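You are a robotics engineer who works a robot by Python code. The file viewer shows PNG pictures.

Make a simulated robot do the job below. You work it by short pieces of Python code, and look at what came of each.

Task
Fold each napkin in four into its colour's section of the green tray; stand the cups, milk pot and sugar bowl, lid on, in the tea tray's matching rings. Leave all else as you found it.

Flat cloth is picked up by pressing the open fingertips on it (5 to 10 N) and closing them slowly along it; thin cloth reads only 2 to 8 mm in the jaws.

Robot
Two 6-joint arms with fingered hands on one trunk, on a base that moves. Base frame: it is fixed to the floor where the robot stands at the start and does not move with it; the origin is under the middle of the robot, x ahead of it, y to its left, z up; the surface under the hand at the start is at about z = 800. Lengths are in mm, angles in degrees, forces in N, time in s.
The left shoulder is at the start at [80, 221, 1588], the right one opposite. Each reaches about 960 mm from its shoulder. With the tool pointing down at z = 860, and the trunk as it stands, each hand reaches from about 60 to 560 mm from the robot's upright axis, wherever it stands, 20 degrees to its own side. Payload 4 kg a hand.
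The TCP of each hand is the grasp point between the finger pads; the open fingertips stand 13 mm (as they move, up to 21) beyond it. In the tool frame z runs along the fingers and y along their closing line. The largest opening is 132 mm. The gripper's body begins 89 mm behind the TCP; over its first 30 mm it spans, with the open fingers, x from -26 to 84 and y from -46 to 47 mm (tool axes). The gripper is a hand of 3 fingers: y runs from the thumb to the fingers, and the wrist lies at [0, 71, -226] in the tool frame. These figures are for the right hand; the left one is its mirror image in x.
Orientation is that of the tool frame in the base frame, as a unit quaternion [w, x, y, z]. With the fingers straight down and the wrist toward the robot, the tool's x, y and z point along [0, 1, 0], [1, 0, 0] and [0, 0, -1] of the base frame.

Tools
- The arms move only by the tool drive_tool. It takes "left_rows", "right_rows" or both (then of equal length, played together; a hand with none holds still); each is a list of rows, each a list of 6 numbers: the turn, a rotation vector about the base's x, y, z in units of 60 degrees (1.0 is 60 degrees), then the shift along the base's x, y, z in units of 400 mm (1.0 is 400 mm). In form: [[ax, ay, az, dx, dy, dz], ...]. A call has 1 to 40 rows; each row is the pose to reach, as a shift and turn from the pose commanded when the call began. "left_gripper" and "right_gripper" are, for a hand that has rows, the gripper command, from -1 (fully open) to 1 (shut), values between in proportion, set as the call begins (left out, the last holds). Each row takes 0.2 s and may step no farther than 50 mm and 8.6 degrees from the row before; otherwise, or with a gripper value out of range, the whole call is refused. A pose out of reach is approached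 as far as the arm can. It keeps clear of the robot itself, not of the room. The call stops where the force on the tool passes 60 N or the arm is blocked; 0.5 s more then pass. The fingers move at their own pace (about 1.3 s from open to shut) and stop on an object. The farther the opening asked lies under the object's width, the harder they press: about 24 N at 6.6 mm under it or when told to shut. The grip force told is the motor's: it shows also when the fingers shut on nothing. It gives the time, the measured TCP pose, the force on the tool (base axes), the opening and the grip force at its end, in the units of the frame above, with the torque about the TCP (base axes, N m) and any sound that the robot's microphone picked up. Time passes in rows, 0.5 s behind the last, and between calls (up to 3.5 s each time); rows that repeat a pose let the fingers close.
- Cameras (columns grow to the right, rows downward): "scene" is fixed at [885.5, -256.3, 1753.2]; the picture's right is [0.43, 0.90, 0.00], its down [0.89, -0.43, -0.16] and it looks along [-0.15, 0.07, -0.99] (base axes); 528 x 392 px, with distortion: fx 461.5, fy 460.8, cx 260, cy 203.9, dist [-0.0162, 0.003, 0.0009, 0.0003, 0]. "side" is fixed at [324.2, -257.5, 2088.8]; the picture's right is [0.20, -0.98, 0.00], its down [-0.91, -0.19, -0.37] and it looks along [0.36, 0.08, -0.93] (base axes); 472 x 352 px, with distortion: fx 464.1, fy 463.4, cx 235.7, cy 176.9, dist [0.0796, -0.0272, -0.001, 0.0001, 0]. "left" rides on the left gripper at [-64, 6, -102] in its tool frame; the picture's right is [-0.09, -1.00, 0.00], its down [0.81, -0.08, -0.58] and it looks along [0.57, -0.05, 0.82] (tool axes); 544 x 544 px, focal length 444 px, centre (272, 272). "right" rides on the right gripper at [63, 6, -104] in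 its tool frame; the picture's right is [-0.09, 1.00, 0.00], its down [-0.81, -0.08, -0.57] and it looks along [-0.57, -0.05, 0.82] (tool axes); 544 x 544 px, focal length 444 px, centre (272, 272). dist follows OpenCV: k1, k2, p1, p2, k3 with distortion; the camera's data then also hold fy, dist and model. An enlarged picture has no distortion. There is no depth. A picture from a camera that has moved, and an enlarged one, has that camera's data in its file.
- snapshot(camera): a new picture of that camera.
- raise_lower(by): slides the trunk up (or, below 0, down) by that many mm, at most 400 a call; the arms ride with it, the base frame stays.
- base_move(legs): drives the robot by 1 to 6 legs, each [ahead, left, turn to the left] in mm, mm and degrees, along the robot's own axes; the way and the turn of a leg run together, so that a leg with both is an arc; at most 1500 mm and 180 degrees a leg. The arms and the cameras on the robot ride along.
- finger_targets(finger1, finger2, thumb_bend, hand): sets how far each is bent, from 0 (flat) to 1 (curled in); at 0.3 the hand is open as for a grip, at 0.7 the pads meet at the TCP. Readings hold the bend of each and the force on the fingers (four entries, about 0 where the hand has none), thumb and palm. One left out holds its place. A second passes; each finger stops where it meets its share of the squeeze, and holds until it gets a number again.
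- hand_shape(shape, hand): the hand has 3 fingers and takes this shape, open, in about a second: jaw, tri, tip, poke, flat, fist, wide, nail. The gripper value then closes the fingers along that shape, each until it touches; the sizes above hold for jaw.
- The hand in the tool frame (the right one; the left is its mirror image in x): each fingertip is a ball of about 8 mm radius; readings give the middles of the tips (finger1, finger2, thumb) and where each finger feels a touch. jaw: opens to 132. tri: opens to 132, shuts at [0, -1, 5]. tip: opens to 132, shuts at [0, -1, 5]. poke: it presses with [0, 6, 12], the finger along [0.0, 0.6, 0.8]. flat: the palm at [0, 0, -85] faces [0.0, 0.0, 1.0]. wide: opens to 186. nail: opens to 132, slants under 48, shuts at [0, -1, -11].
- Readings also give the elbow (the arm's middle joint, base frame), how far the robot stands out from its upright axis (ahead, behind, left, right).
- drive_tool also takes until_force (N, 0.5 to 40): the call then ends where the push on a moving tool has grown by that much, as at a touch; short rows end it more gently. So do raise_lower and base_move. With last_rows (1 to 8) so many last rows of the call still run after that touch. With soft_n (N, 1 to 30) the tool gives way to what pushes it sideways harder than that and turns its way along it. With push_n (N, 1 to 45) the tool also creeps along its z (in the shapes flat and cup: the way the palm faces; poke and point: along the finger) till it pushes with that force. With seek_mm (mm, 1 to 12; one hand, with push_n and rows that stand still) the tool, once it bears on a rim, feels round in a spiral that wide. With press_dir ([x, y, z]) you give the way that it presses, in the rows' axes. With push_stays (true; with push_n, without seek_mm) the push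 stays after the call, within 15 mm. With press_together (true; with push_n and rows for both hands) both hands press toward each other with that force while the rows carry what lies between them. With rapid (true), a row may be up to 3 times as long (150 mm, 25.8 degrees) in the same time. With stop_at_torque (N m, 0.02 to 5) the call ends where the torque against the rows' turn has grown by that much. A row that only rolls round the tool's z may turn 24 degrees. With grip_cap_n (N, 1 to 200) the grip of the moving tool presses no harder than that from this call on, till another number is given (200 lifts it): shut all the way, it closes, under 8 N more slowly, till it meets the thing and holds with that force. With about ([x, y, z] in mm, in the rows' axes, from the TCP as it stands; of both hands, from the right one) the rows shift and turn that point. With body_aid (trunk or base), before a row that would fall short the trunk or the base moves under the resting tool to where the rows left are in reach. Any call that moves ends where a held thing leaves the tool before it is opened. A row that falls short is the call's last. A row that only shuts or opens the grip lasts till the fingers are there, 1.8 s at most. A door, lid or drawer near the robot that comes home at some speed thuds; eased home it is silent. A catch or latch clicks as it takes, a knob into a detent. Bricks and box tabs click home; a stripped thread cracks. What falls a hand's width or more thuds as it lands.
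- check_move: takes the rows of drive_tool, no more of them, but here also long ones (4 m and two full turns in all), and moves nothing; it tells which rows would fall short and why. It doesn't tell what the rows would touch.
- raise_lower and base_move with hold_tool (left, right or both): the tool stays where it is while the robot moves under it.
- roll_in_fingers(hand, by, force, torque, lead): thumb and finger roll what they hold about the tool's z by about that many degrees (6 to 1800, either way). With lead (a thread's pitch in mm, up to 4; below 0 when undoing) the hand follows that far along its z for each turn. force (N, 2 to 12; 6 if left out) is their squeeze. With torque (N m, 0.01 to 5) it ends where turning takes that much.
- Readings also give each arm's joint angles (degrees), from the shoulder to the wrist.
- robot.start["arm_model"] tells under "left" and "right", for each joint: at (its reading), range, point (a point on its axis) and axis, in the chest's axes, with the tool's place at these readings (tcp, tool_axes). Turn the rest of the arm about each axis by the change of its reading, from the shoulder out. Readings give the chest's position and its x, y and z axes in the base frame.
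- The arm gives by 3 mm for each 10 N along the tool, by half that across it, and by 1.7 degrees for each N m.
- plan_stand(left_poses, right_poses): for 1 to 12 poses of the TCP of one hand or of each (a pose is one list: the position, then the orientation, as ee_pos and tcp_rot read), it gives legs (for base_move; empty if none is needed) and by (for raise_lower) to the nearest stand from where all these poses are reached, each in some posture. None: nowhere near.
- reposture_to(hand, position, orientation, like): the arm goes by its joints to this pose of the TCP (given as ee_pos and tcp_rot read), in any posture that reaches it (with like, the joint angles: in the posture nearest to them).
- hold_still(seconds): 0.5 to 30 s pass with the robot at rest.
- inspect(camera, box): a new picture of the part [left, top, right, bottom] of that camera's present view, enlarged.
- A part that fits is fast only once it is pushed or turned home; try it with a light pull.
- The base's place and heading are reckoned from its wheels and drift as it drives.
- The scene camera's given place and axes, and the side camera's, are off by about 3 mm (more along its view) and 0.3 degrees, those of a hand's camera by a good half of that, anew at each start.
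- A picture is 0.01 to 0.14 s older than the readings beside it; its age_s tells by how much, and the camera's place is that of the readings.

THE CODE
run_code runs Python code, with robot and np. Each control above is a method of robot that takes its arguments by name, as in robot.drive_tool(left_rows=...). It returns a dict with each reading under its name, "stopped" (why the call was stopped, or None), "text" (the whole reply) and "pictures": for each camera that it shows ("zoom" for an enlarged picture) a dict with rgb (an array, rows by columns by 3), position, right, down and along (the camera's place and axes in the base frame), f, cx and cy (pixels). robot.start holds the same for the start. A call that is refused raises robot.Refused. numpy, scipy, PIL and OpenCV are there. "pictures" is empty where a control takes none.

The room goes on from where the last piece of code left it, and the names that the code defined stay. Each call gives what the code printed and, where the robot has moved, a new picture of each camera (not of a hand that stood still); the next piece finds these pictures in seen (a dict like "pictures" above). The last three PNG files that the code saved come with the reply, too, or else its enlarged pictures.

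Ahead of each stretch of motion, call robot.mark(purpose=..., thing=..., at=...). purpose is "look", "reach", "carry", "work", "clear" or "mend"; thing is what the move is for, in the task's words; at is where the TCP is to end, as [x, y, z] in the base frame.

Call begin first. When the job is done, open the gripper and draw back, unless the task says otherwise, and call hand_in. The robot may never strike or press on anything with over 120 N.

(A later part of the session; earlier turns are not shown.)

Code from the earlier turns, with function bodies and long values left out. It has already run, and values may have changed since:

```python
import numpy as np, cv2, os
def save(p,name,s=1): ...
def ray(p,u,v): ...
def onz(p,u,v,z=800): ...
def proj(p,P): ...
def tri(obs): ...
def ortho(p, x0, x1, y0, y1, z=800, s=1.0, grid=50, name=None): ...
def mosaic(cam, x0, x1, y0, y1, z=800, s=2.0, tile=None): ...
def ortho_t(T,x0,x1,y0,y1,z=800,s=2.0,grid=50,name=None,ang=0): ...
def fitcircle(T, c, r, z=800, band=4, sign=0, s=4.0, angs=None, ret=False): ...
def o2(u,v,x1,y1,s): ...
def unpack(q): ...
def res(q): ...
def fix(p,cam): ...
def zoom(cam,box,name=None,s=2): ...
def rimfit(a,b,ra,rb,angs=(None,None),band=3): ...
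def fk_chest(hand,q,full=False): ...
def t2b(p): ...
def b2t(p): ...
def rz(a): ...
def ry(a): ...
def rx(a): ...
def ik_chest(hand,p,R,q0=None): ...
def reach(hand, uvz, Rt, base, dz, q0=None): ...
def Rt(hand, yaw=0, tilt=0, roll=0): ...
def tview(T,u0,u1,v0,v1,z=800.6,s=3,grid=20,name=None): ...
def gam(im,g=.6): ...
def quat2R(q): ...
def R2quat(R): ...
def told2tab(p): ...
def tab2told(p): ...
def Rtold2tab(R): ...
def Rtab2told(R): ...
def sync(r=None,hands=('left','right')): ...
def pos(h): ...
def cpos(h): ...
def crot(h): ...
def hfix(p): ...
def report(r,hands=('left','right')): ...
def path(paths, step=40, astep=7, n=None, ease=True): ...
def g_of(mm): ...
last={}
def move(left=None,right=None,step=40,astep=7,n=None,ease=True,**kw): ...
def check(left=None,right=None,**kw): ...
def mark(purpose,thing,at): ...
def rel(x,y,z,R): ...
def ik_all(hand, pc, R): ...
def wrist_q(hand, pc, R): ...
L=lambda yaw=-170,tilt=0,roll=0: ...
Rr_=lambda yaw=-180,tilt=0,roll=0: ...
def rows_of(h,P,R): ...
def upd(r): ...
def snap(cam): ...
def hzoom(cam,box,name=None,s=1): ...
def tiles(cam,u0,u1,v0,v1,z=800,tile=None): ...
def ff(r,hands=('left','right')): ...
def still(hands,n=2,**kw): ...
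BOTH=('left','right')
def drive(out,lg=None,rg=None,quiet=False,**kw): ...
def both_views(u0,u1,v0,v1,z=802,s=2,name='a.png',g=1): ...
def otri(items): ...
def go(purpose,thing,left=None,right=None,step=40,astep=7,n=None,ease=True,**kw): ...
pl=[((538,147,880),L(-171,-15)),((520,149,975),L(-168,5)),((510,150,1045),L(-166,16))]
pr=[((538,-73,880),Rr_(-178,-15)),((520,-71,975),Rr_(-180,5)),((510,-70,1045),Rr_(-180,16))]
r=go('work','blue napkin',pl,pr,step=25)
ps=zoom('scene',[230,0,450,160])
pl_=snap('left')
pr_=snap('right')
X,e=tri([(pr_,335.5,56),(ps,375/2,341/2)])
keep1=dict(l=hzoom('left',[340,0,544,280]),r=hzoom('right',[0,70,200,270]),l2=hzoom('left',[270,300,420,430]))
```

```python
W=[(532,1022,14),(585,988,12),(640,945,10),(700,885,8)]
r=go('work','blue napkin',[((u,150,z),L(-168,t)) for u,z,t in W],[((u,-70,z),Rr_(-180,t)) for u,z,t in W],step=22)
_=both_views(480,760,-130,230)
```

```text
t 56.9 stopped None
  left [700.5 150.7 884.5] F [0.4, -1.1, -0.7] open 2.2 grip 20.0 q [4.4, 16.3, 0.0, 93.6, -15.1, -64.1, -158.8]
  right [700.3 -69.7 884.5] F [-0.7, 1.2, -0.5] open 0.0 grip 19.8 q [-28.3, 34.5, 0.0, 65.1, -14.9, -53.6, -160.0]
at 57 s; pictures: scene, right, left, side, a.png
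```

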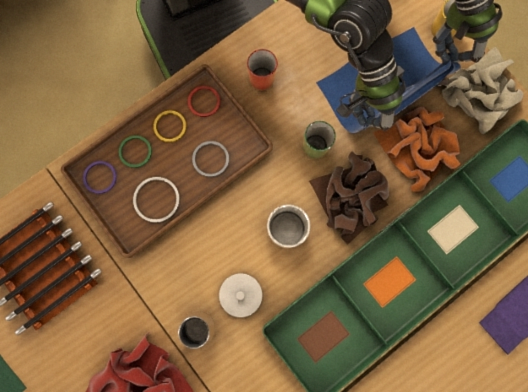

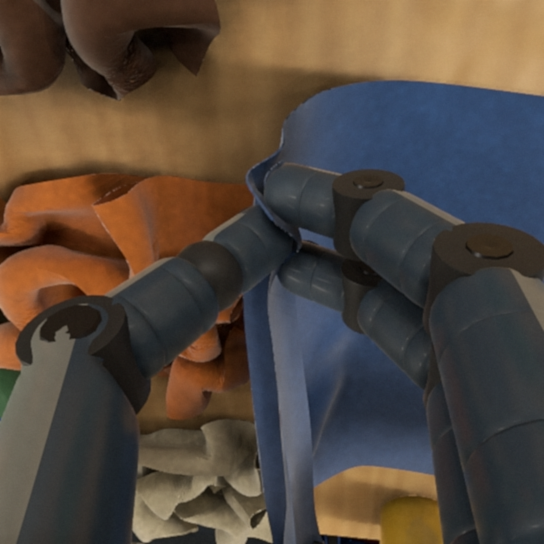

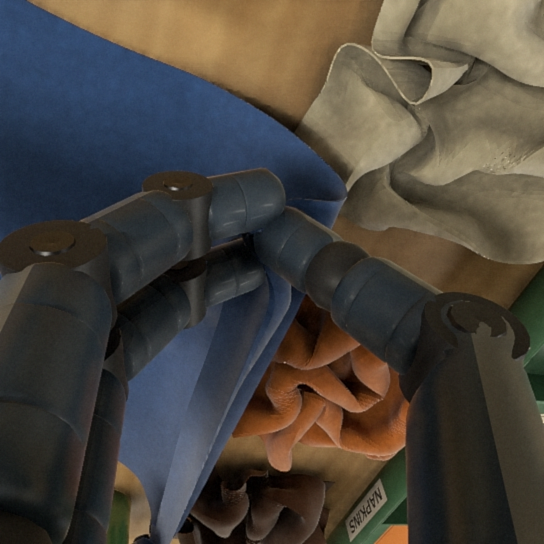

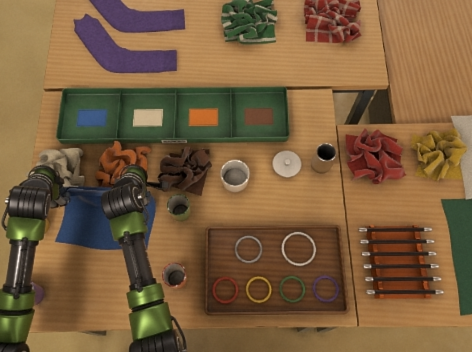

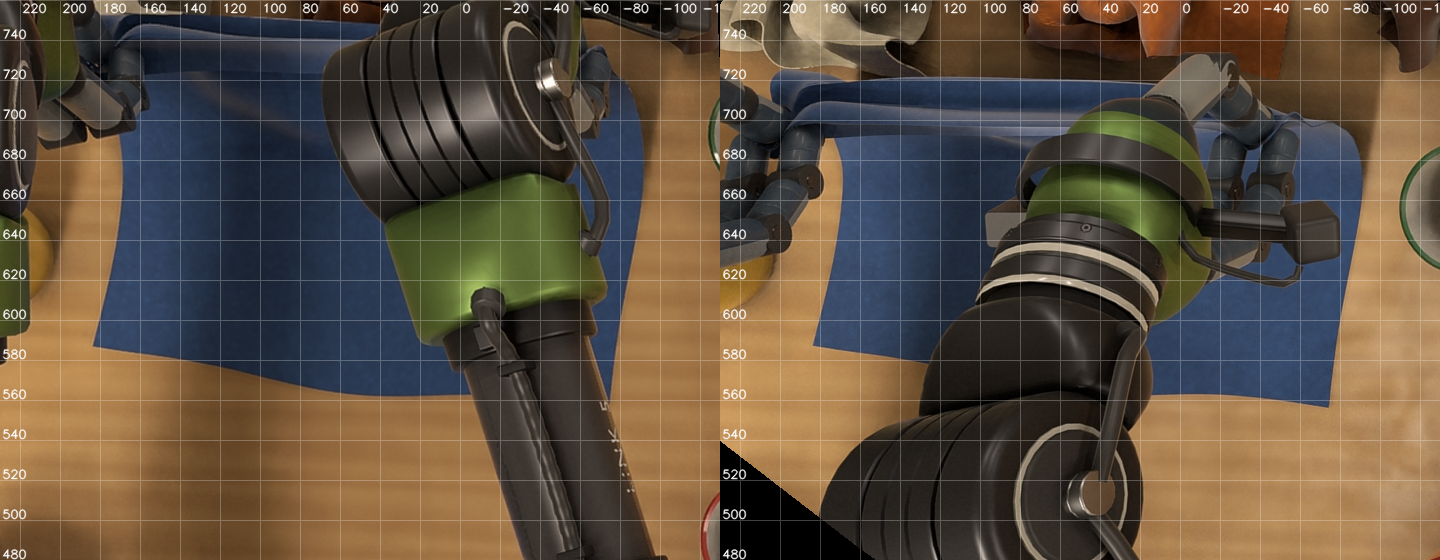

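```python
pl=[((703,152,872),L(-170,8)),((670,156,848),L(-174,5))]
pr=[((680,-68,876),Rr_(-178,8)),((628,-61,848),Rr_(-174,5))]
r=go('work','blue napkin',pl,pr,step=15)
_=both_views(500,760,-130,230)
```

```text
t 60.1 stopped None
  left [670.1 156.8 846.6] F [0.8, -2.0, -1.1] open 2.2 grip 19.6 q [5.9, 12.0, 0.0, 93.9, -9.6, -61.4, -166.3]
  right [628.6 -60.9 847.5] F [-0.1, 2.4, -0.2] open 0.0 grip 20.0 q [-31.8, 24.8, 0.0, 75.5, -20.5, -59.5, -150.3]
at 61 s; pictures: scene, right, left, side, a.png
```

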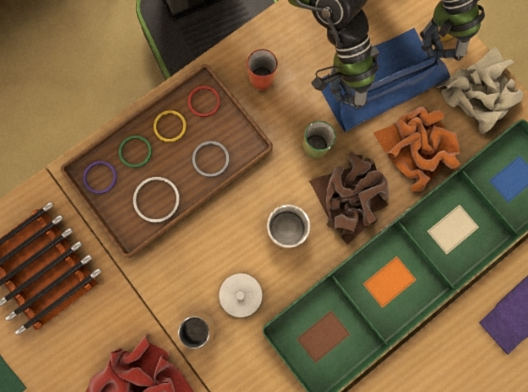

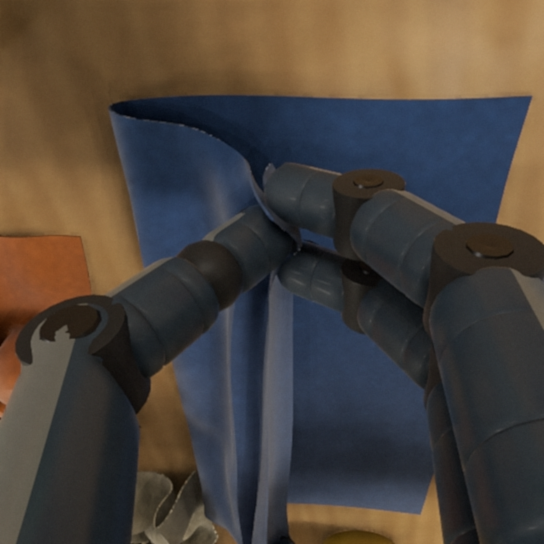

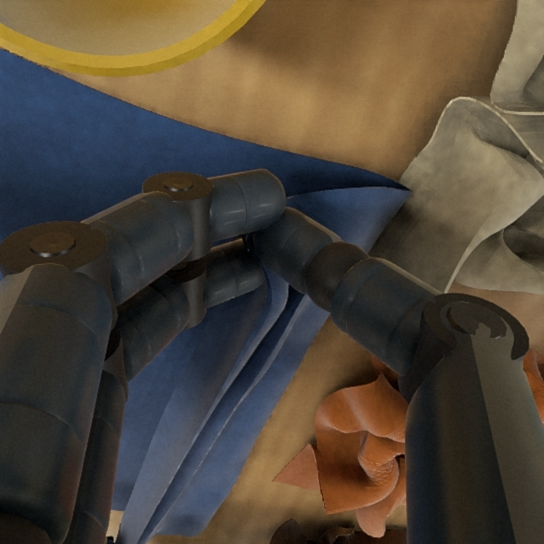

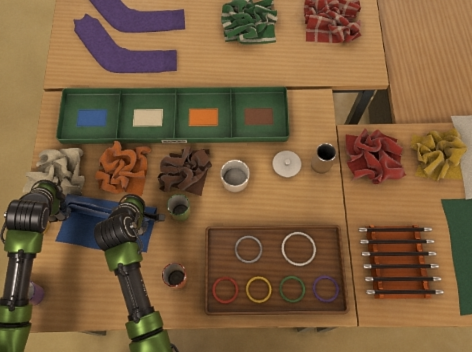

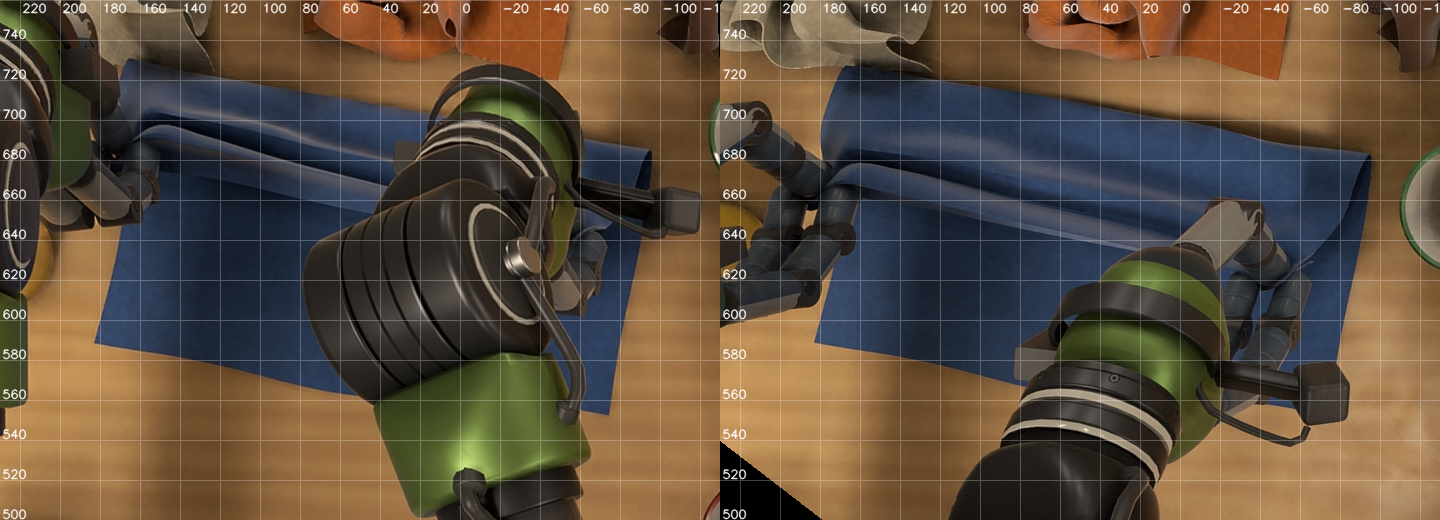

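```python
pl=[((634,158,822),L(-174,10))]
pr=[((604,-62,822),Rr_(-173,10))]
r=go('work','blue napkin',pl,pr,step=12)
mark('clear','blue napkin',(634,158,822))
r=still(BOTH,2,lg=40,rg=40)
_=both_views(500,760,-130,230)
```

```text
t 62.7 stopped None
  left [633.9 158.2 821. ] F [1.8, -2.3, -1.3] open 2.2 grip 20.1 q [5.3, 3.3, 0.0, 99.1, -11.4, -53.5, -164.1]
  right [604.4 -61.8 821.7] F [-0.3, 3.3, -0.1] open 0.0 grip 20.3 q [-33.4, 17.9, 0.0, 80.0, -25.5, -53.9, -144.6]
t 63.9 stopped None
  left [633.8 158.6 821. ] F [1.4, -0.6, -1.0] open 40.6 grip 0.0 q [5.3, 3.3, 0.0, 99.1, -11.4, -53.6, -164.1]
  right [603.9 -62.1 821.5] F [-0.4, 0.7, -0.3] open 41.2 grip 0.0 q [-33.4, 17.9, 0.0, 80.1, -25.5, -54.0, -144.6]
at 64 s; pictures: scene, right, left, side, a.png
```

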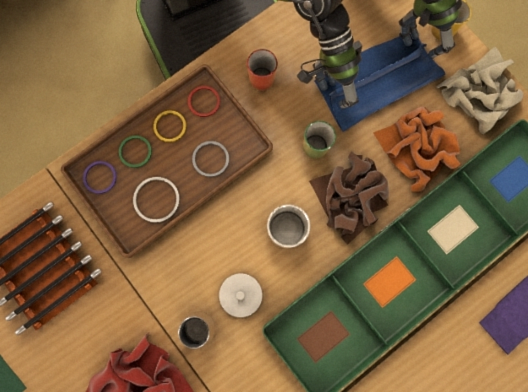

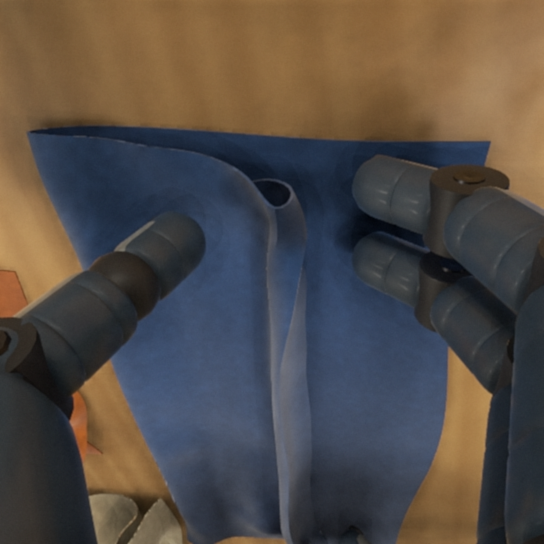

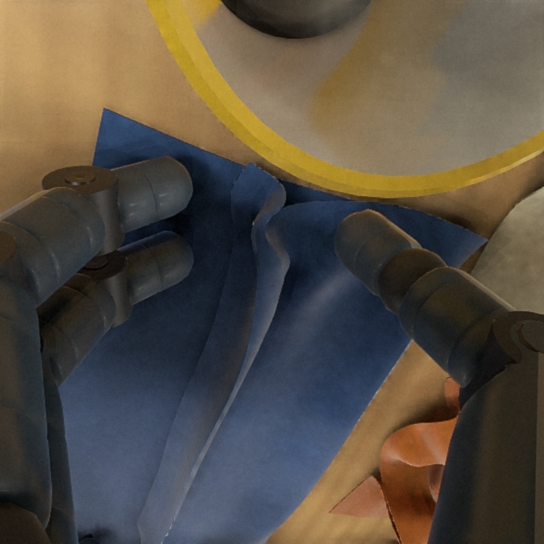

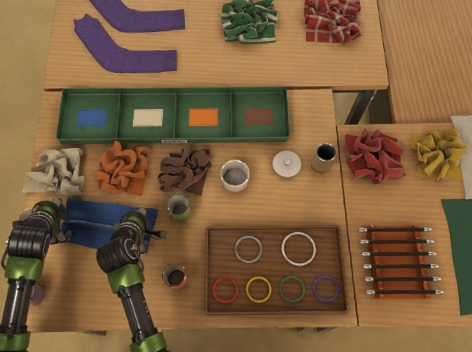

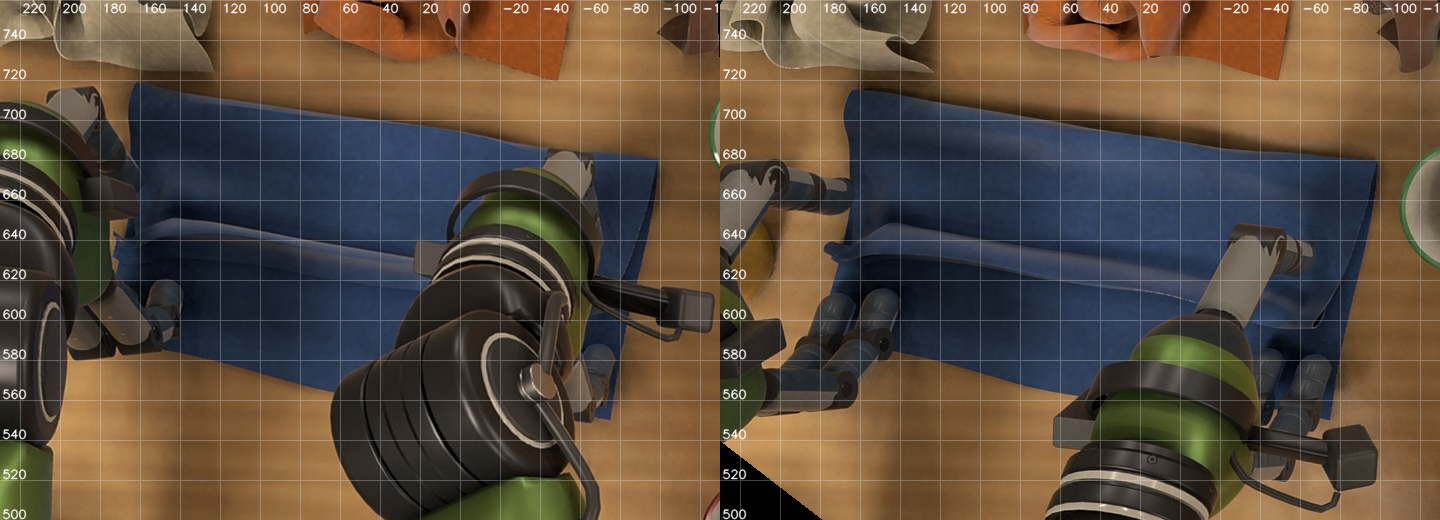

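```python
a=hzoom('left',[170,130,370,330]);b=hzoom('right',[180,130,380,330])
save(gam(np.hstack([a['rgb'],b['rgb']]),.7),'b.png',1.3)
a=hzoom('left',[90,330,304,544]);b=hzoom('right',[200,330,414,544])
save(gam(np.hstack([a['rgb'],b['rgb']]),.7),'c.png',1.3)
p=zoom('scene',[320,30,450,130]);save(gam(p['rgb'],.7),'a.png',2)
```

```text
at 64 s; pictures: b.png, c.png, a.png
```

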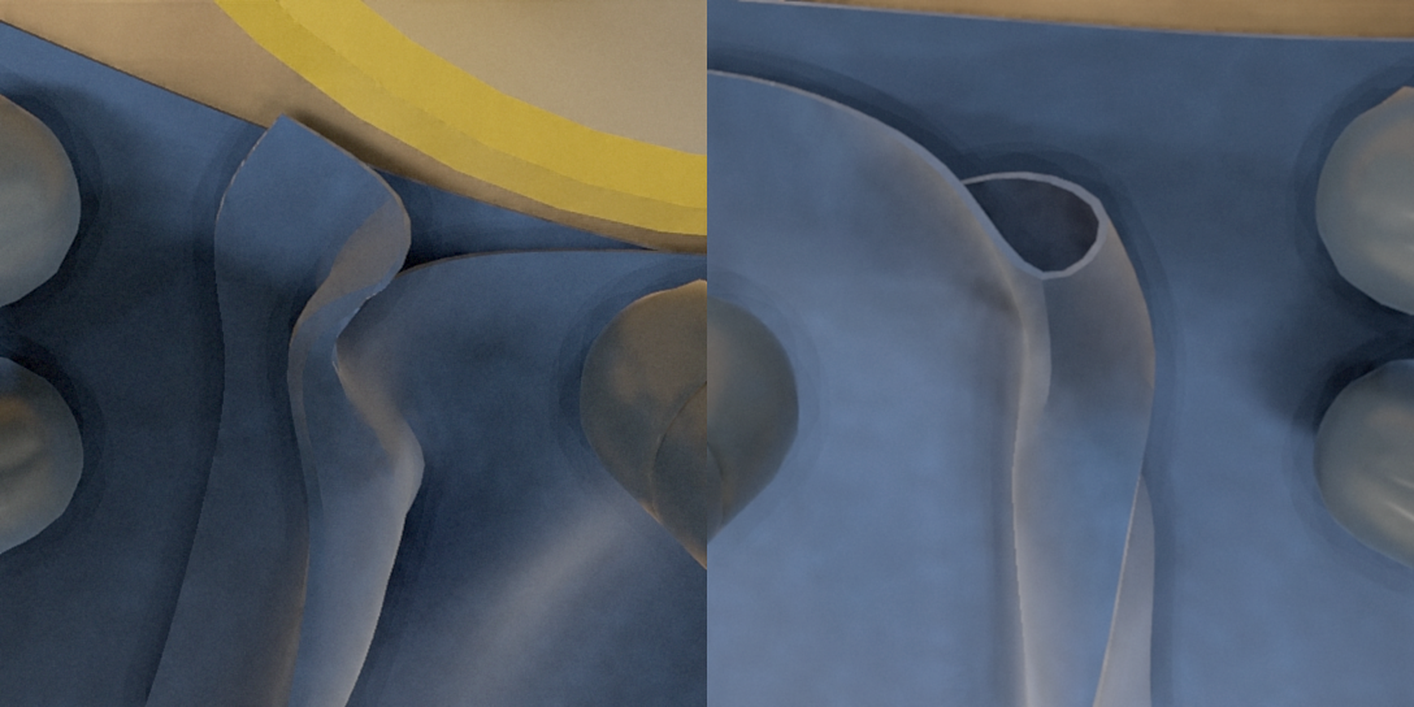

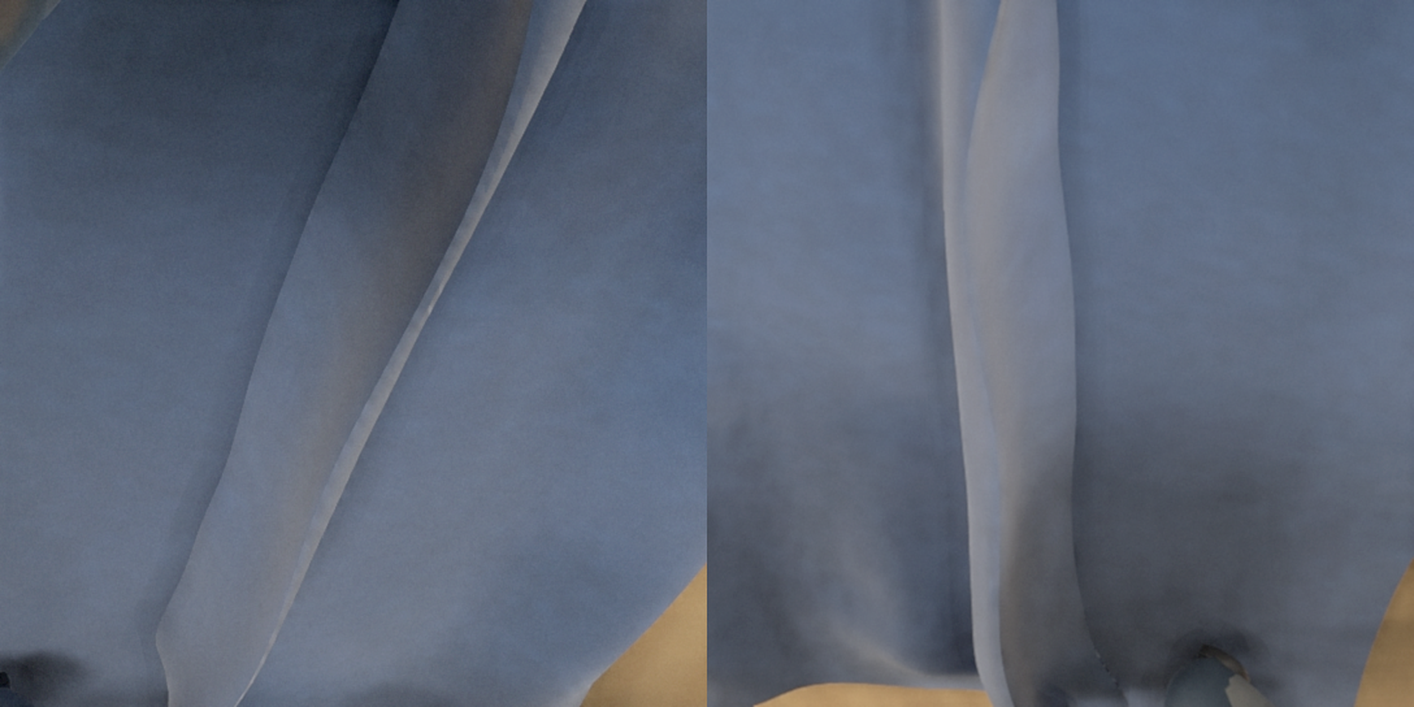

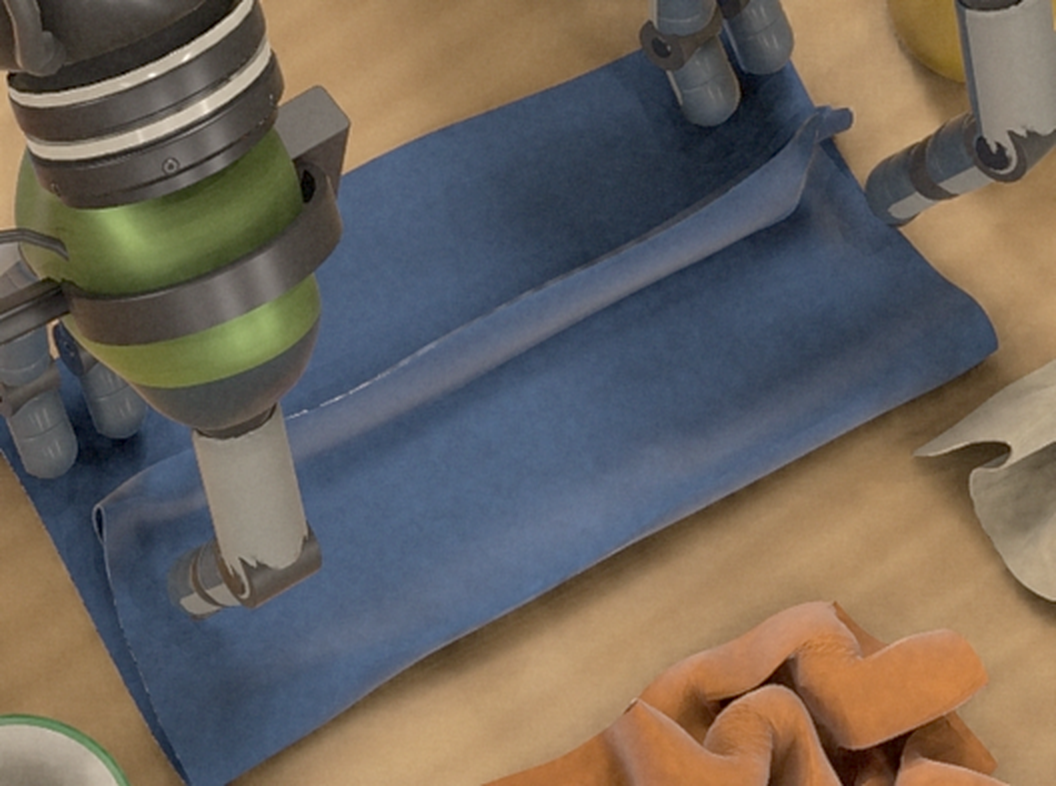

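```python
pl_=snap('left');pr_=snap('right')
save(gam(np.hstack([tview([p],540,730,-110,200,804,2.4) for p in (pl_,pr_)]),.7),'a.png')
print(last['left_fingertips'],last['right_fingertips'],last['left_bend'])
for uv in ((248,165),(232,200),(232,225),(227,270),(211,320),(190,380),(160,470),(139,520)): print('L flap edge',b2t(onz(pl_,*uv,804.5)))
for uv in ((305,270),(309,300),(308,350),(312,440),(314,500)): print('R flap edge',b2t(onz(pr_,*uv,804.5)))
```

```text
[[-11.5, 27.4, 4.6], [12.2, 28.1, 4.9], [-0.3, -28.7, 4.7]] [[12.2, 27.4, 5.3], [-11.8, 27.3, 4.7], [0.6, -29.4, 4.1]] [0.58, 0.58, 0.58]
L flap edge [626.9 173.7 804.5]
L flap edge [624.01 162.28 804.5 ]
L flap edge [625.26 153.83 804.5 ]
L flap edge [626.13 136.71 804.5 ]
L flap edge [623.54 114.37 804.5 ]
L flap edge [619.11  82.23 804.5 ]
L flap edge [611.02  18.55 804.5 ]
L flap edge [602.81 -28.35 804.5 ]
R flap edge [601.2  -39.42 804.5 ]
R flap edge [602.01 -26.72 804.5 ]
R flap edge [606.47  -2.51 804.5 ]
R flap edge [614.46  55.38 804.5 ]
R flap edge [622.29 109.58 804.5 ]
at 64 s; pictures: a.png
```

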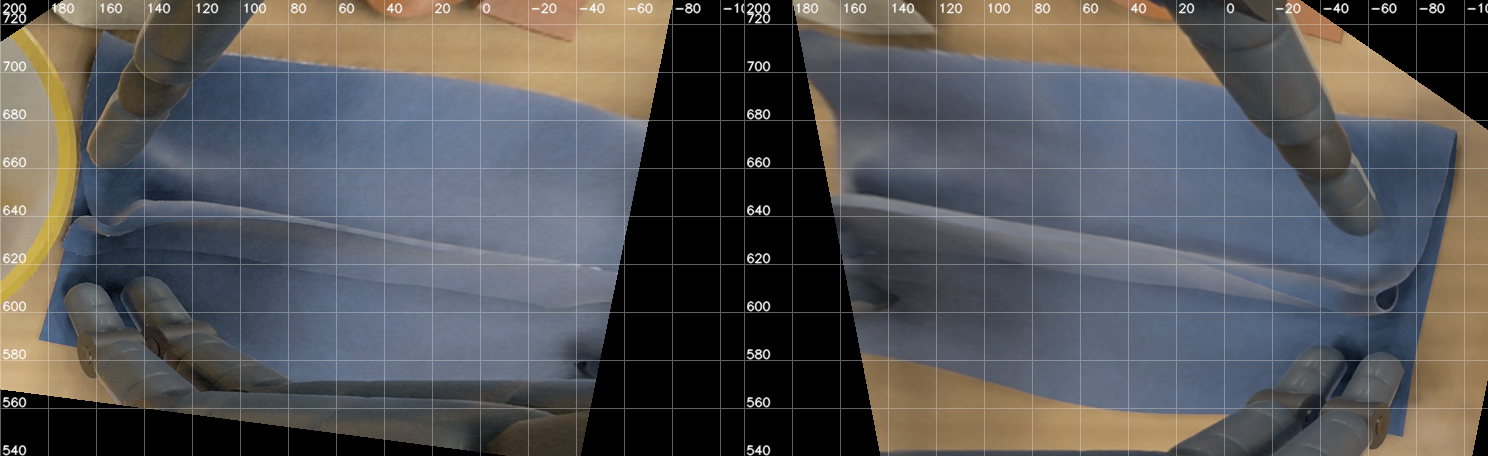

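```python
pl=[((635,157,838),L(-174,5)),((645,149,838),L(-174,0)),((646,148,823),L(-174,-1))]
pr=[((606,-58,838),Rr_(-173,5)),((625,-12,838),Rr_(-173,0)),((626.5,-9,823),Rr_(-173,-1))]
out=path(dict(left=pl,right=pr),step=14)
mark('mend','blue napkin',(646,148,816))
o1={h:(P[:2],R[:2]) for h,(P,R) in out.items()};o2_={h:(P[2:],R[2:]) for h,(P,R) in out.items()}
print(out['left'][0])
r=drive(o1);r=drive(o2_,lg=17,rg=17)
r=still(BOTH,6,push_n=6);ff(r)
```

```text
[[634.17 157.8  827.92]
 [634.82 157.17 837.57]
 [636.66 155.61 838.  ]
 [639.81 153.15 838.  ]
 [643.03 150.64 838.  ]
 [645.08 148.93 837.92]
 [645.8  148.23 828.97]
 [646.   148.   823.  ]]
t 65.7 stopped None
  left [635.2 157.2 837.3] F [0.6, -0.1, -1.2] open 40.6 grip 0.0 q [5.4, 6.4, 0.0, 99.3, -10.1, -61.2, -165.7]
  right [606.  -59.1 837.3] F [0.2, 0.5, -0.3] open 41.2 grip 0.1 q [-32.9, 21.0, 0.0, 79.4, -21.8, -59.9, -147.9]
t 67.3 stopped None
  left [646.9 148.9 822.6] F [0.3, -0.6, -0.9] open 17.1 grip 0.0 q [4.9, 12.1, 0.0, 91.2, -9.2, -65.4, -165.8]
  right [627.2  -8.6 823.2] F [-0.1, 0.0, 0.1] open 16.7 grip 0.0 q [-36.0, 32.2, 0.0, 60.8, -22.0, -60.1, -143.8]
t 69.2 stopped None
  left [647.  148.3 815.8] F [-0.9, 1.3, 6.3] open 17.7 grip 0.0 q [4.8, 11.9, 0.0, 90.0, -9.6, -63.7, -165.3]
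  right [627.1  -8.6 814.7] F [0.4, -1.6, 7.5] open 17.7 grip 0.1 q [-36.0, 32.5, 0.0, 58.7, -22.5, -58.2, -143.0]
   left fingers [0.0, 0.0, 0.0, 0.0, 0.0, 0.0] tips [[-12.2, 16.0, 4.9], [11.9, 16.2, 5.1], [-0.9, -16.9, 4.6]] tq [0.12, -0.12, 0.03]
   right fingers [0.1, 0.0, 0.1, 0.1, 0.0, 0.0] tips [[12.2, 16.0, 5.1], [-12.7, 15.9, 4.3], [-0.9, -16.7, 3.7]] tq [-0.01, 0.0, -0.02]
at 69 s; pictures: scene, right, left, side
```

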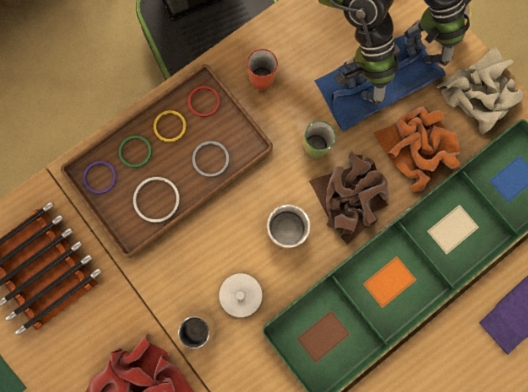

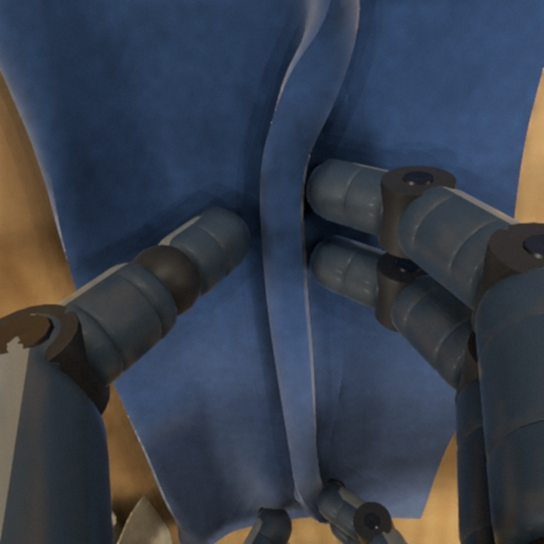

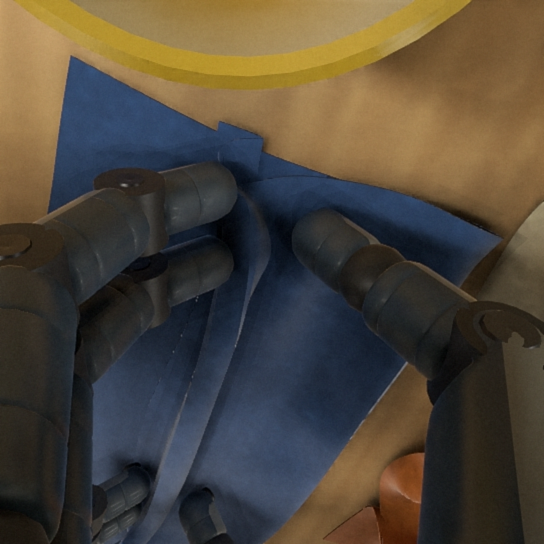

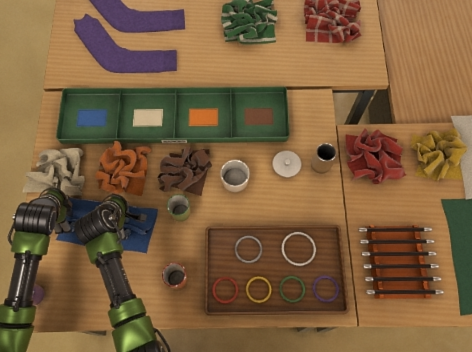

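```python
print(last['left_bend'],last['right_bend'])
mark('work','blue napkin',pos('right'))
r=robot.finger_targets(hand='right',finger1=.42,finger2=.42);upd(r);report(r,['right']);ff(r,['right'])
r=robot.finger_targets(hand='left',finger1=.42,finger2=.42);upd(r);report(r,['left']);ff(r,['left'])
```

```text
[0.65, 0.65, 0.65] [0.65, 0.65, 0.65]
t 70.7 stopped None
  right [627.8  -8.4 815.3] F [0.7, 0.9, 6.4] open 58.0 grip 0.0 q [-36.0, 32.5, 0.0, 58.9, -22.4, -58.1, -143.0]
   right fingers [0.0, 0.0, 0.0, 0.1, 0.1, 0.0] tips [[12.1, 52.9, 5.3], [-12.5, 53.4, 4.8], [-0.2, -19.4, 3.9]] tq [0.02, -0.22, 0.01]
t 72.1 stopped None
  left [647.8 148.3 816.7] F [0.4, -0.4, 8.1] open 58.3 grip 0.1 q [4.9, 11.9, 0.0, 90.1, -9.5, -63.7, -165.4]
   left fingers [0.0, 0.0, 0.0, 0.0, 0.0, 0.1] tips [[-12.0, 53.2, 4.8], [12.0, 53.3, 5.6], [0.2, -18.5, 4.7]] tq [0.15, -0.11, 0.02]
at 72 s; pictures: scene, right, left, side
```

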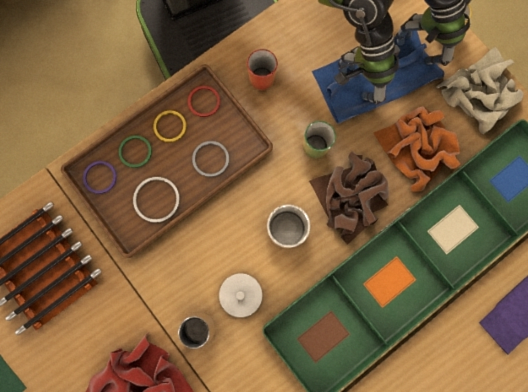

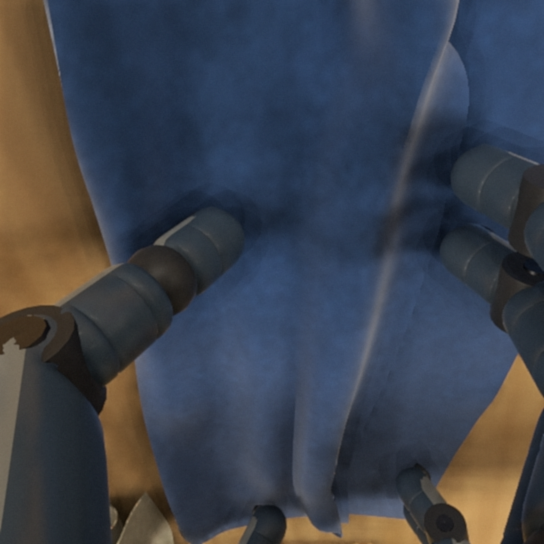

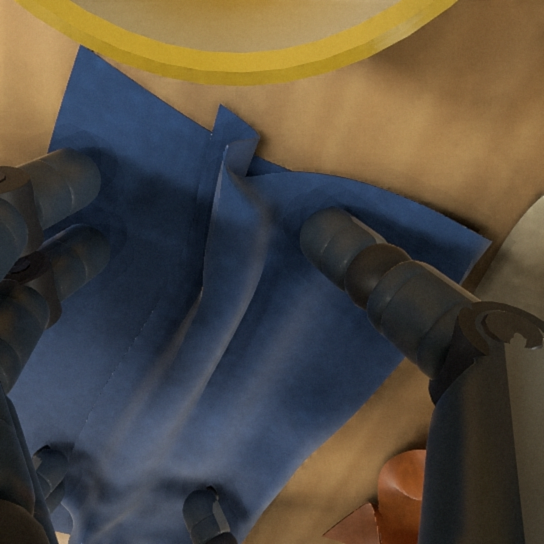

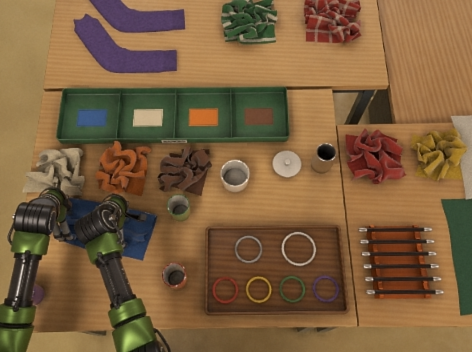

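```python
_=both_views(500,760,-130,230,g=.7)
pl_=snap('left');pr_=snap('right')
save(gam(np.hstack([tview([p],540,730,-110,200,804,2.4) for p in (pl_,pr_)]),.7),'b.png')
a=hzoom('left',[130,80,370,320]);b=hzoom('right',[330,0,544,214])
save(gam(np.hstack([a['rgb'],b['rgb']]),.7),'c.png',1.3)
```

```text
at 72 s; pictures: a.png, b.png, c.png
```

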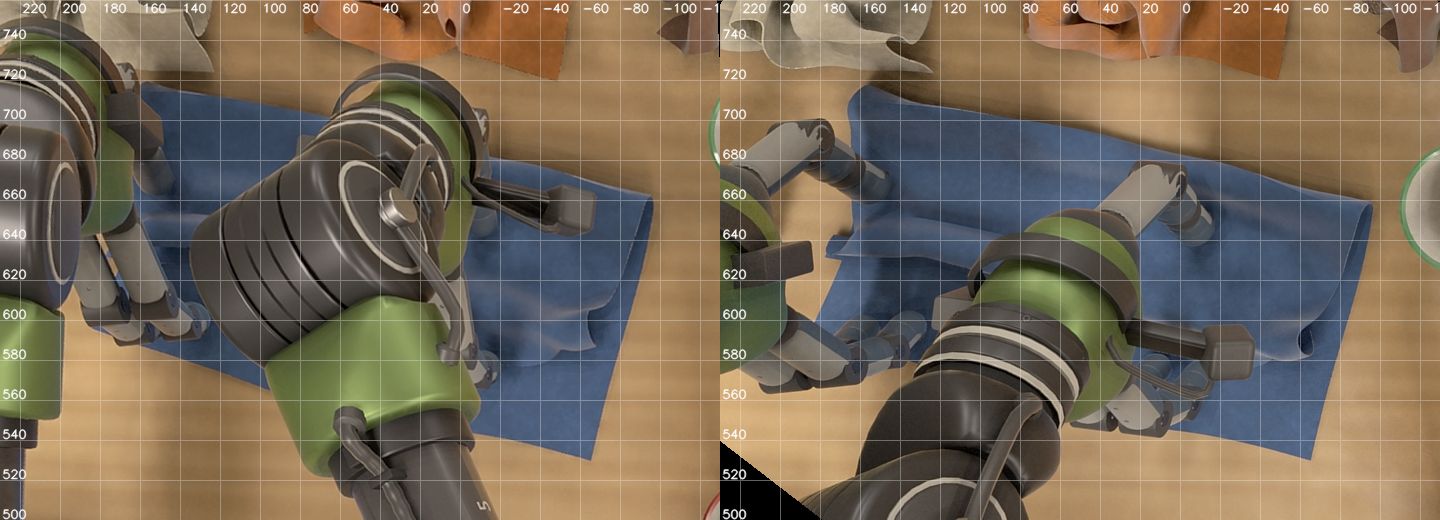

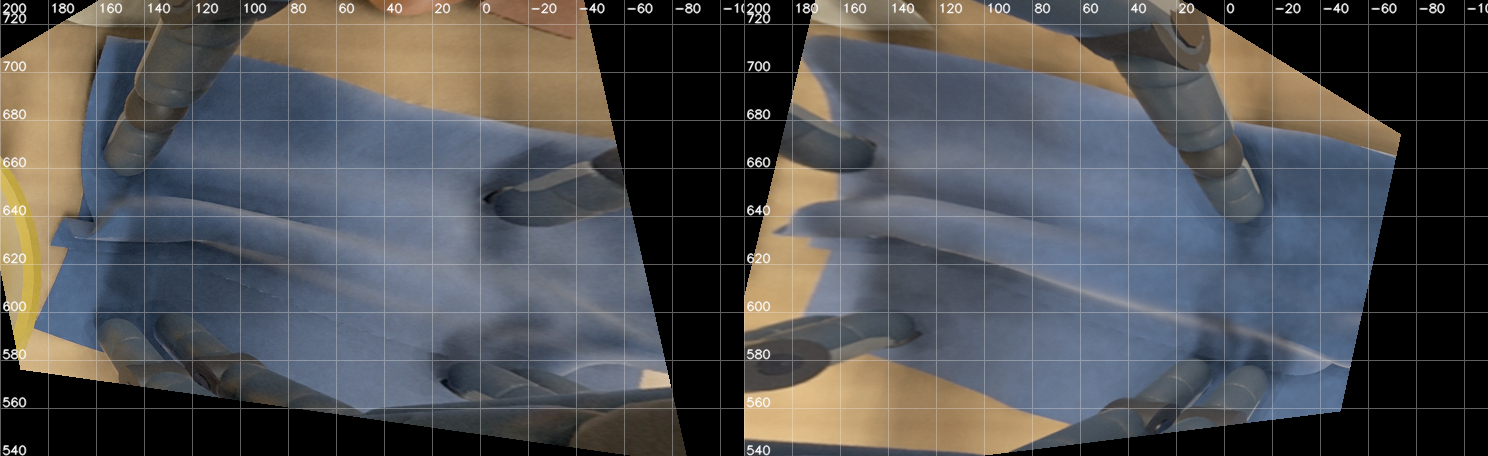

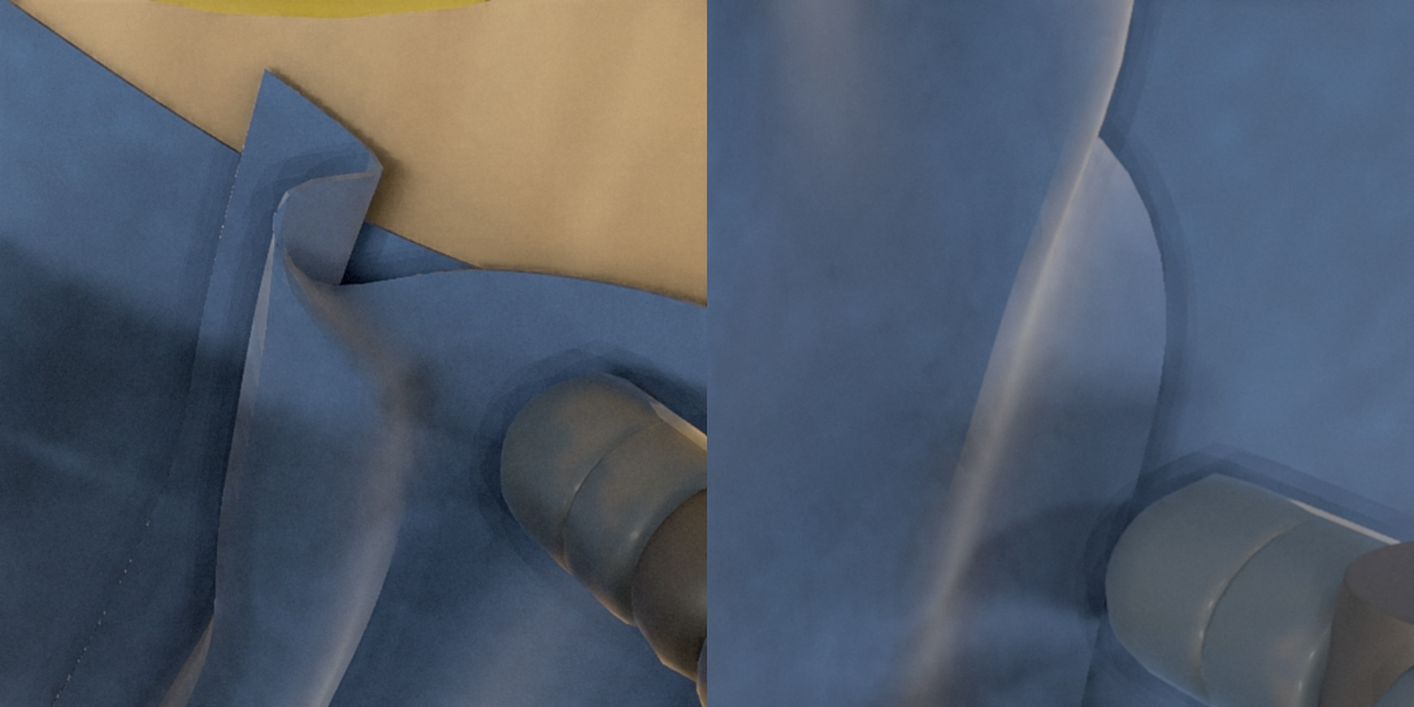

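```python
sync()
mark('mend','blue napkin',(641,152,818))
r=move(left=[((647,149,836),L(-174,-2))],right=[((626,-11,836),Rr_(-172,-2))],n=2,ease=False,quiet=True)
sync()
r=go('mend','blue napkin',[((641.5,152,836),L(-174,-4)),((641,152,824),L(-174,-4))],[((598,-48,836),Rr_(-165,-4)),((597,-50,824),Rr_(-165,-4))],step=14,lg=30,rg=36)
r=still(BOTH,5,push_n=5);ff(r)
```

```text
t 75.9 stopped None
  left [640.6 152.4 823.2] F [0.4, -0.2, -1.7] open 30.1 grip 0.1 q [5.5, 12.8, 0.0, 90.9, -8.3, -68.3, -166.8]
  right [597.2 -50.  823.8] F [0.0, 0.1, 0.1] open 36.6 grip 0.1 q [-33.7, 27.0, 0.0, 69.8, -23.0, -68.4, -141.1]
t 77.6 stopped None
  left [641.5 151.9 816.8] F [0.9, 0.8, 6.8] open 29.4 grip 0.0 q [5.4, 12.6, 0.0, 89.8, -8.6, -66.6, -166.4]
  right [597.3 -50.7 816.5] F [0.1, -0.2, 5.3] open 36.6 grip 0.0 q [-33.7, 27.0, 0.0, 68.5, -23.4, -66.9, -140.4]
   left fingers [0.0, 0.0, 0.0, 0.0, 0.1, 0.0] tips [[-11.9, 22.8, 5.5], [12.2, 24.1, 5.3], [-0.2, -23.4, 4.0]] tq [0.04, -0.13, 0.02]
   right fingers [0.0, 0.0, 0.0, 0.1, 0.0, 0.1] tips [[12.6, 25.6, 4.9], [-12.0, 25.8, 5.0], [-0.4, -26.1, 4.3]] tq [-0.02, -0.14, -0.02]
at 78 s; pictures: scene, right, left, side
```

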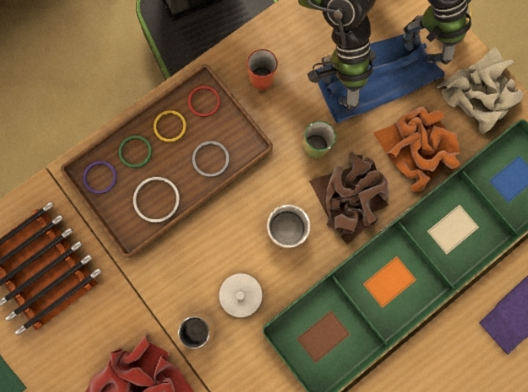

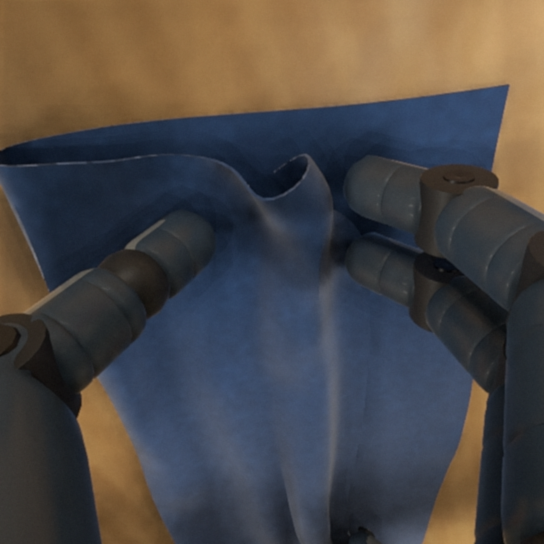

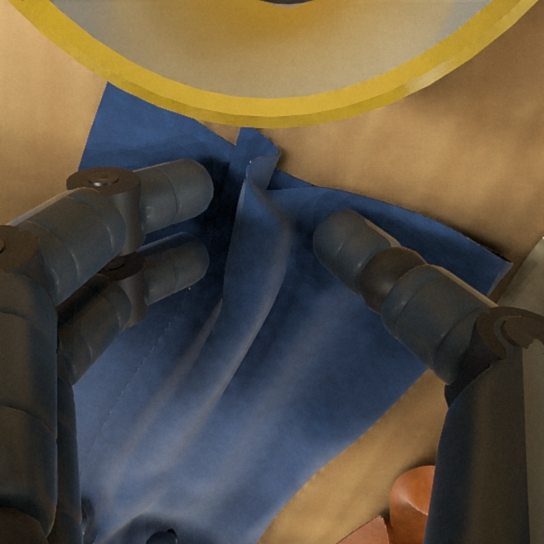

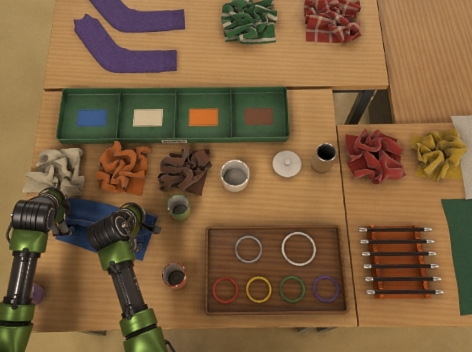

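```python
r=still(BOTH,5,lg=0,rg=0,grip_cap_n=7);ff(r)
a=snap('left');b=snap('right');save(np.hstack([a['rgb'],b['rgb']]),'a.png')
sync()
r=go('mend','blue napkin',[((644,152,835),L(-174,-3)),((652,151,865),L(-172,0))],[((601,-51,835),Rr_(-166,-3)),((612,-53,865),Rr_(-170,0))],step=15,lg=0,rg=0,grip_cap_n=15);ff(r)
```

```text
t 79.7 stopped None
  left [641.2 151.5 816. ] F [2.1, -0.6, 3.9] open 0.0 grip 7.3 q [5.4, 12.7, 0.0, 89.6, -8.5, -66.8, -166.4]
  right [597.4 -50.3 817.1] F [0.4, -0.3, 5.1] open 0.0 grip 1.9 q [-33.7, 27.1, 0.0, 68.6, -23.2, -67.0, -140.5]
   left fingers [0.0, 0.0, 0.1, 0.0, 0.1, 0.1] tips [[-11.7, 4.6, 3.7], [12.9, 4.5, 5.4], [0.2, -10.0, 2.6]] tq [0.09, 0.08, 0.01]
   right fingers [0.0, 0.0, 0.0, 0.0, 0.0, 0.0] tips [[12.1, 4.8, 6.8], [-11.5, 6.8, 6.6], [0.3, -9.9, 4.8]] tq [0.08, 0.01, 0.01]
t 81.3 stopped None
  left [650.6 150.4 861. ] F [0.4, -2.9, -1.4] open 0.0 grip 15.1 q [4.9, 13.3, 0.0, 95.9, -10.2, -70.9, -164.9]
  right [610.7 -52.4 862. ] F [-0.5, 2.8, -0.1] open 0.0 grip 14.8 q [-32.9, 26.5, 0.0, 76.5, -20.5, -68.7, -147.5]
   left fingers [0.0, 0.0, 0.1, 0.0, 0.0, 0.0] tips [[-12.3, 3.2, 4.9], [12.3, 3.1, 4.9], [-0.1, -8.4, 3.1]] tq [0.03, 0.02, -0.03]
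   right fingers [0.1, 0.0, 0.0, 0.1, 0.1, 0.1] tips [[11.7, 3.8, 7.0], [-11.8, 6.3, 5.9], [-0.4, -7.7, 4.0]] tq [0.0, -0.07, 0.0]
at 81 s; pictures: scene, right, left, side, a.png
```

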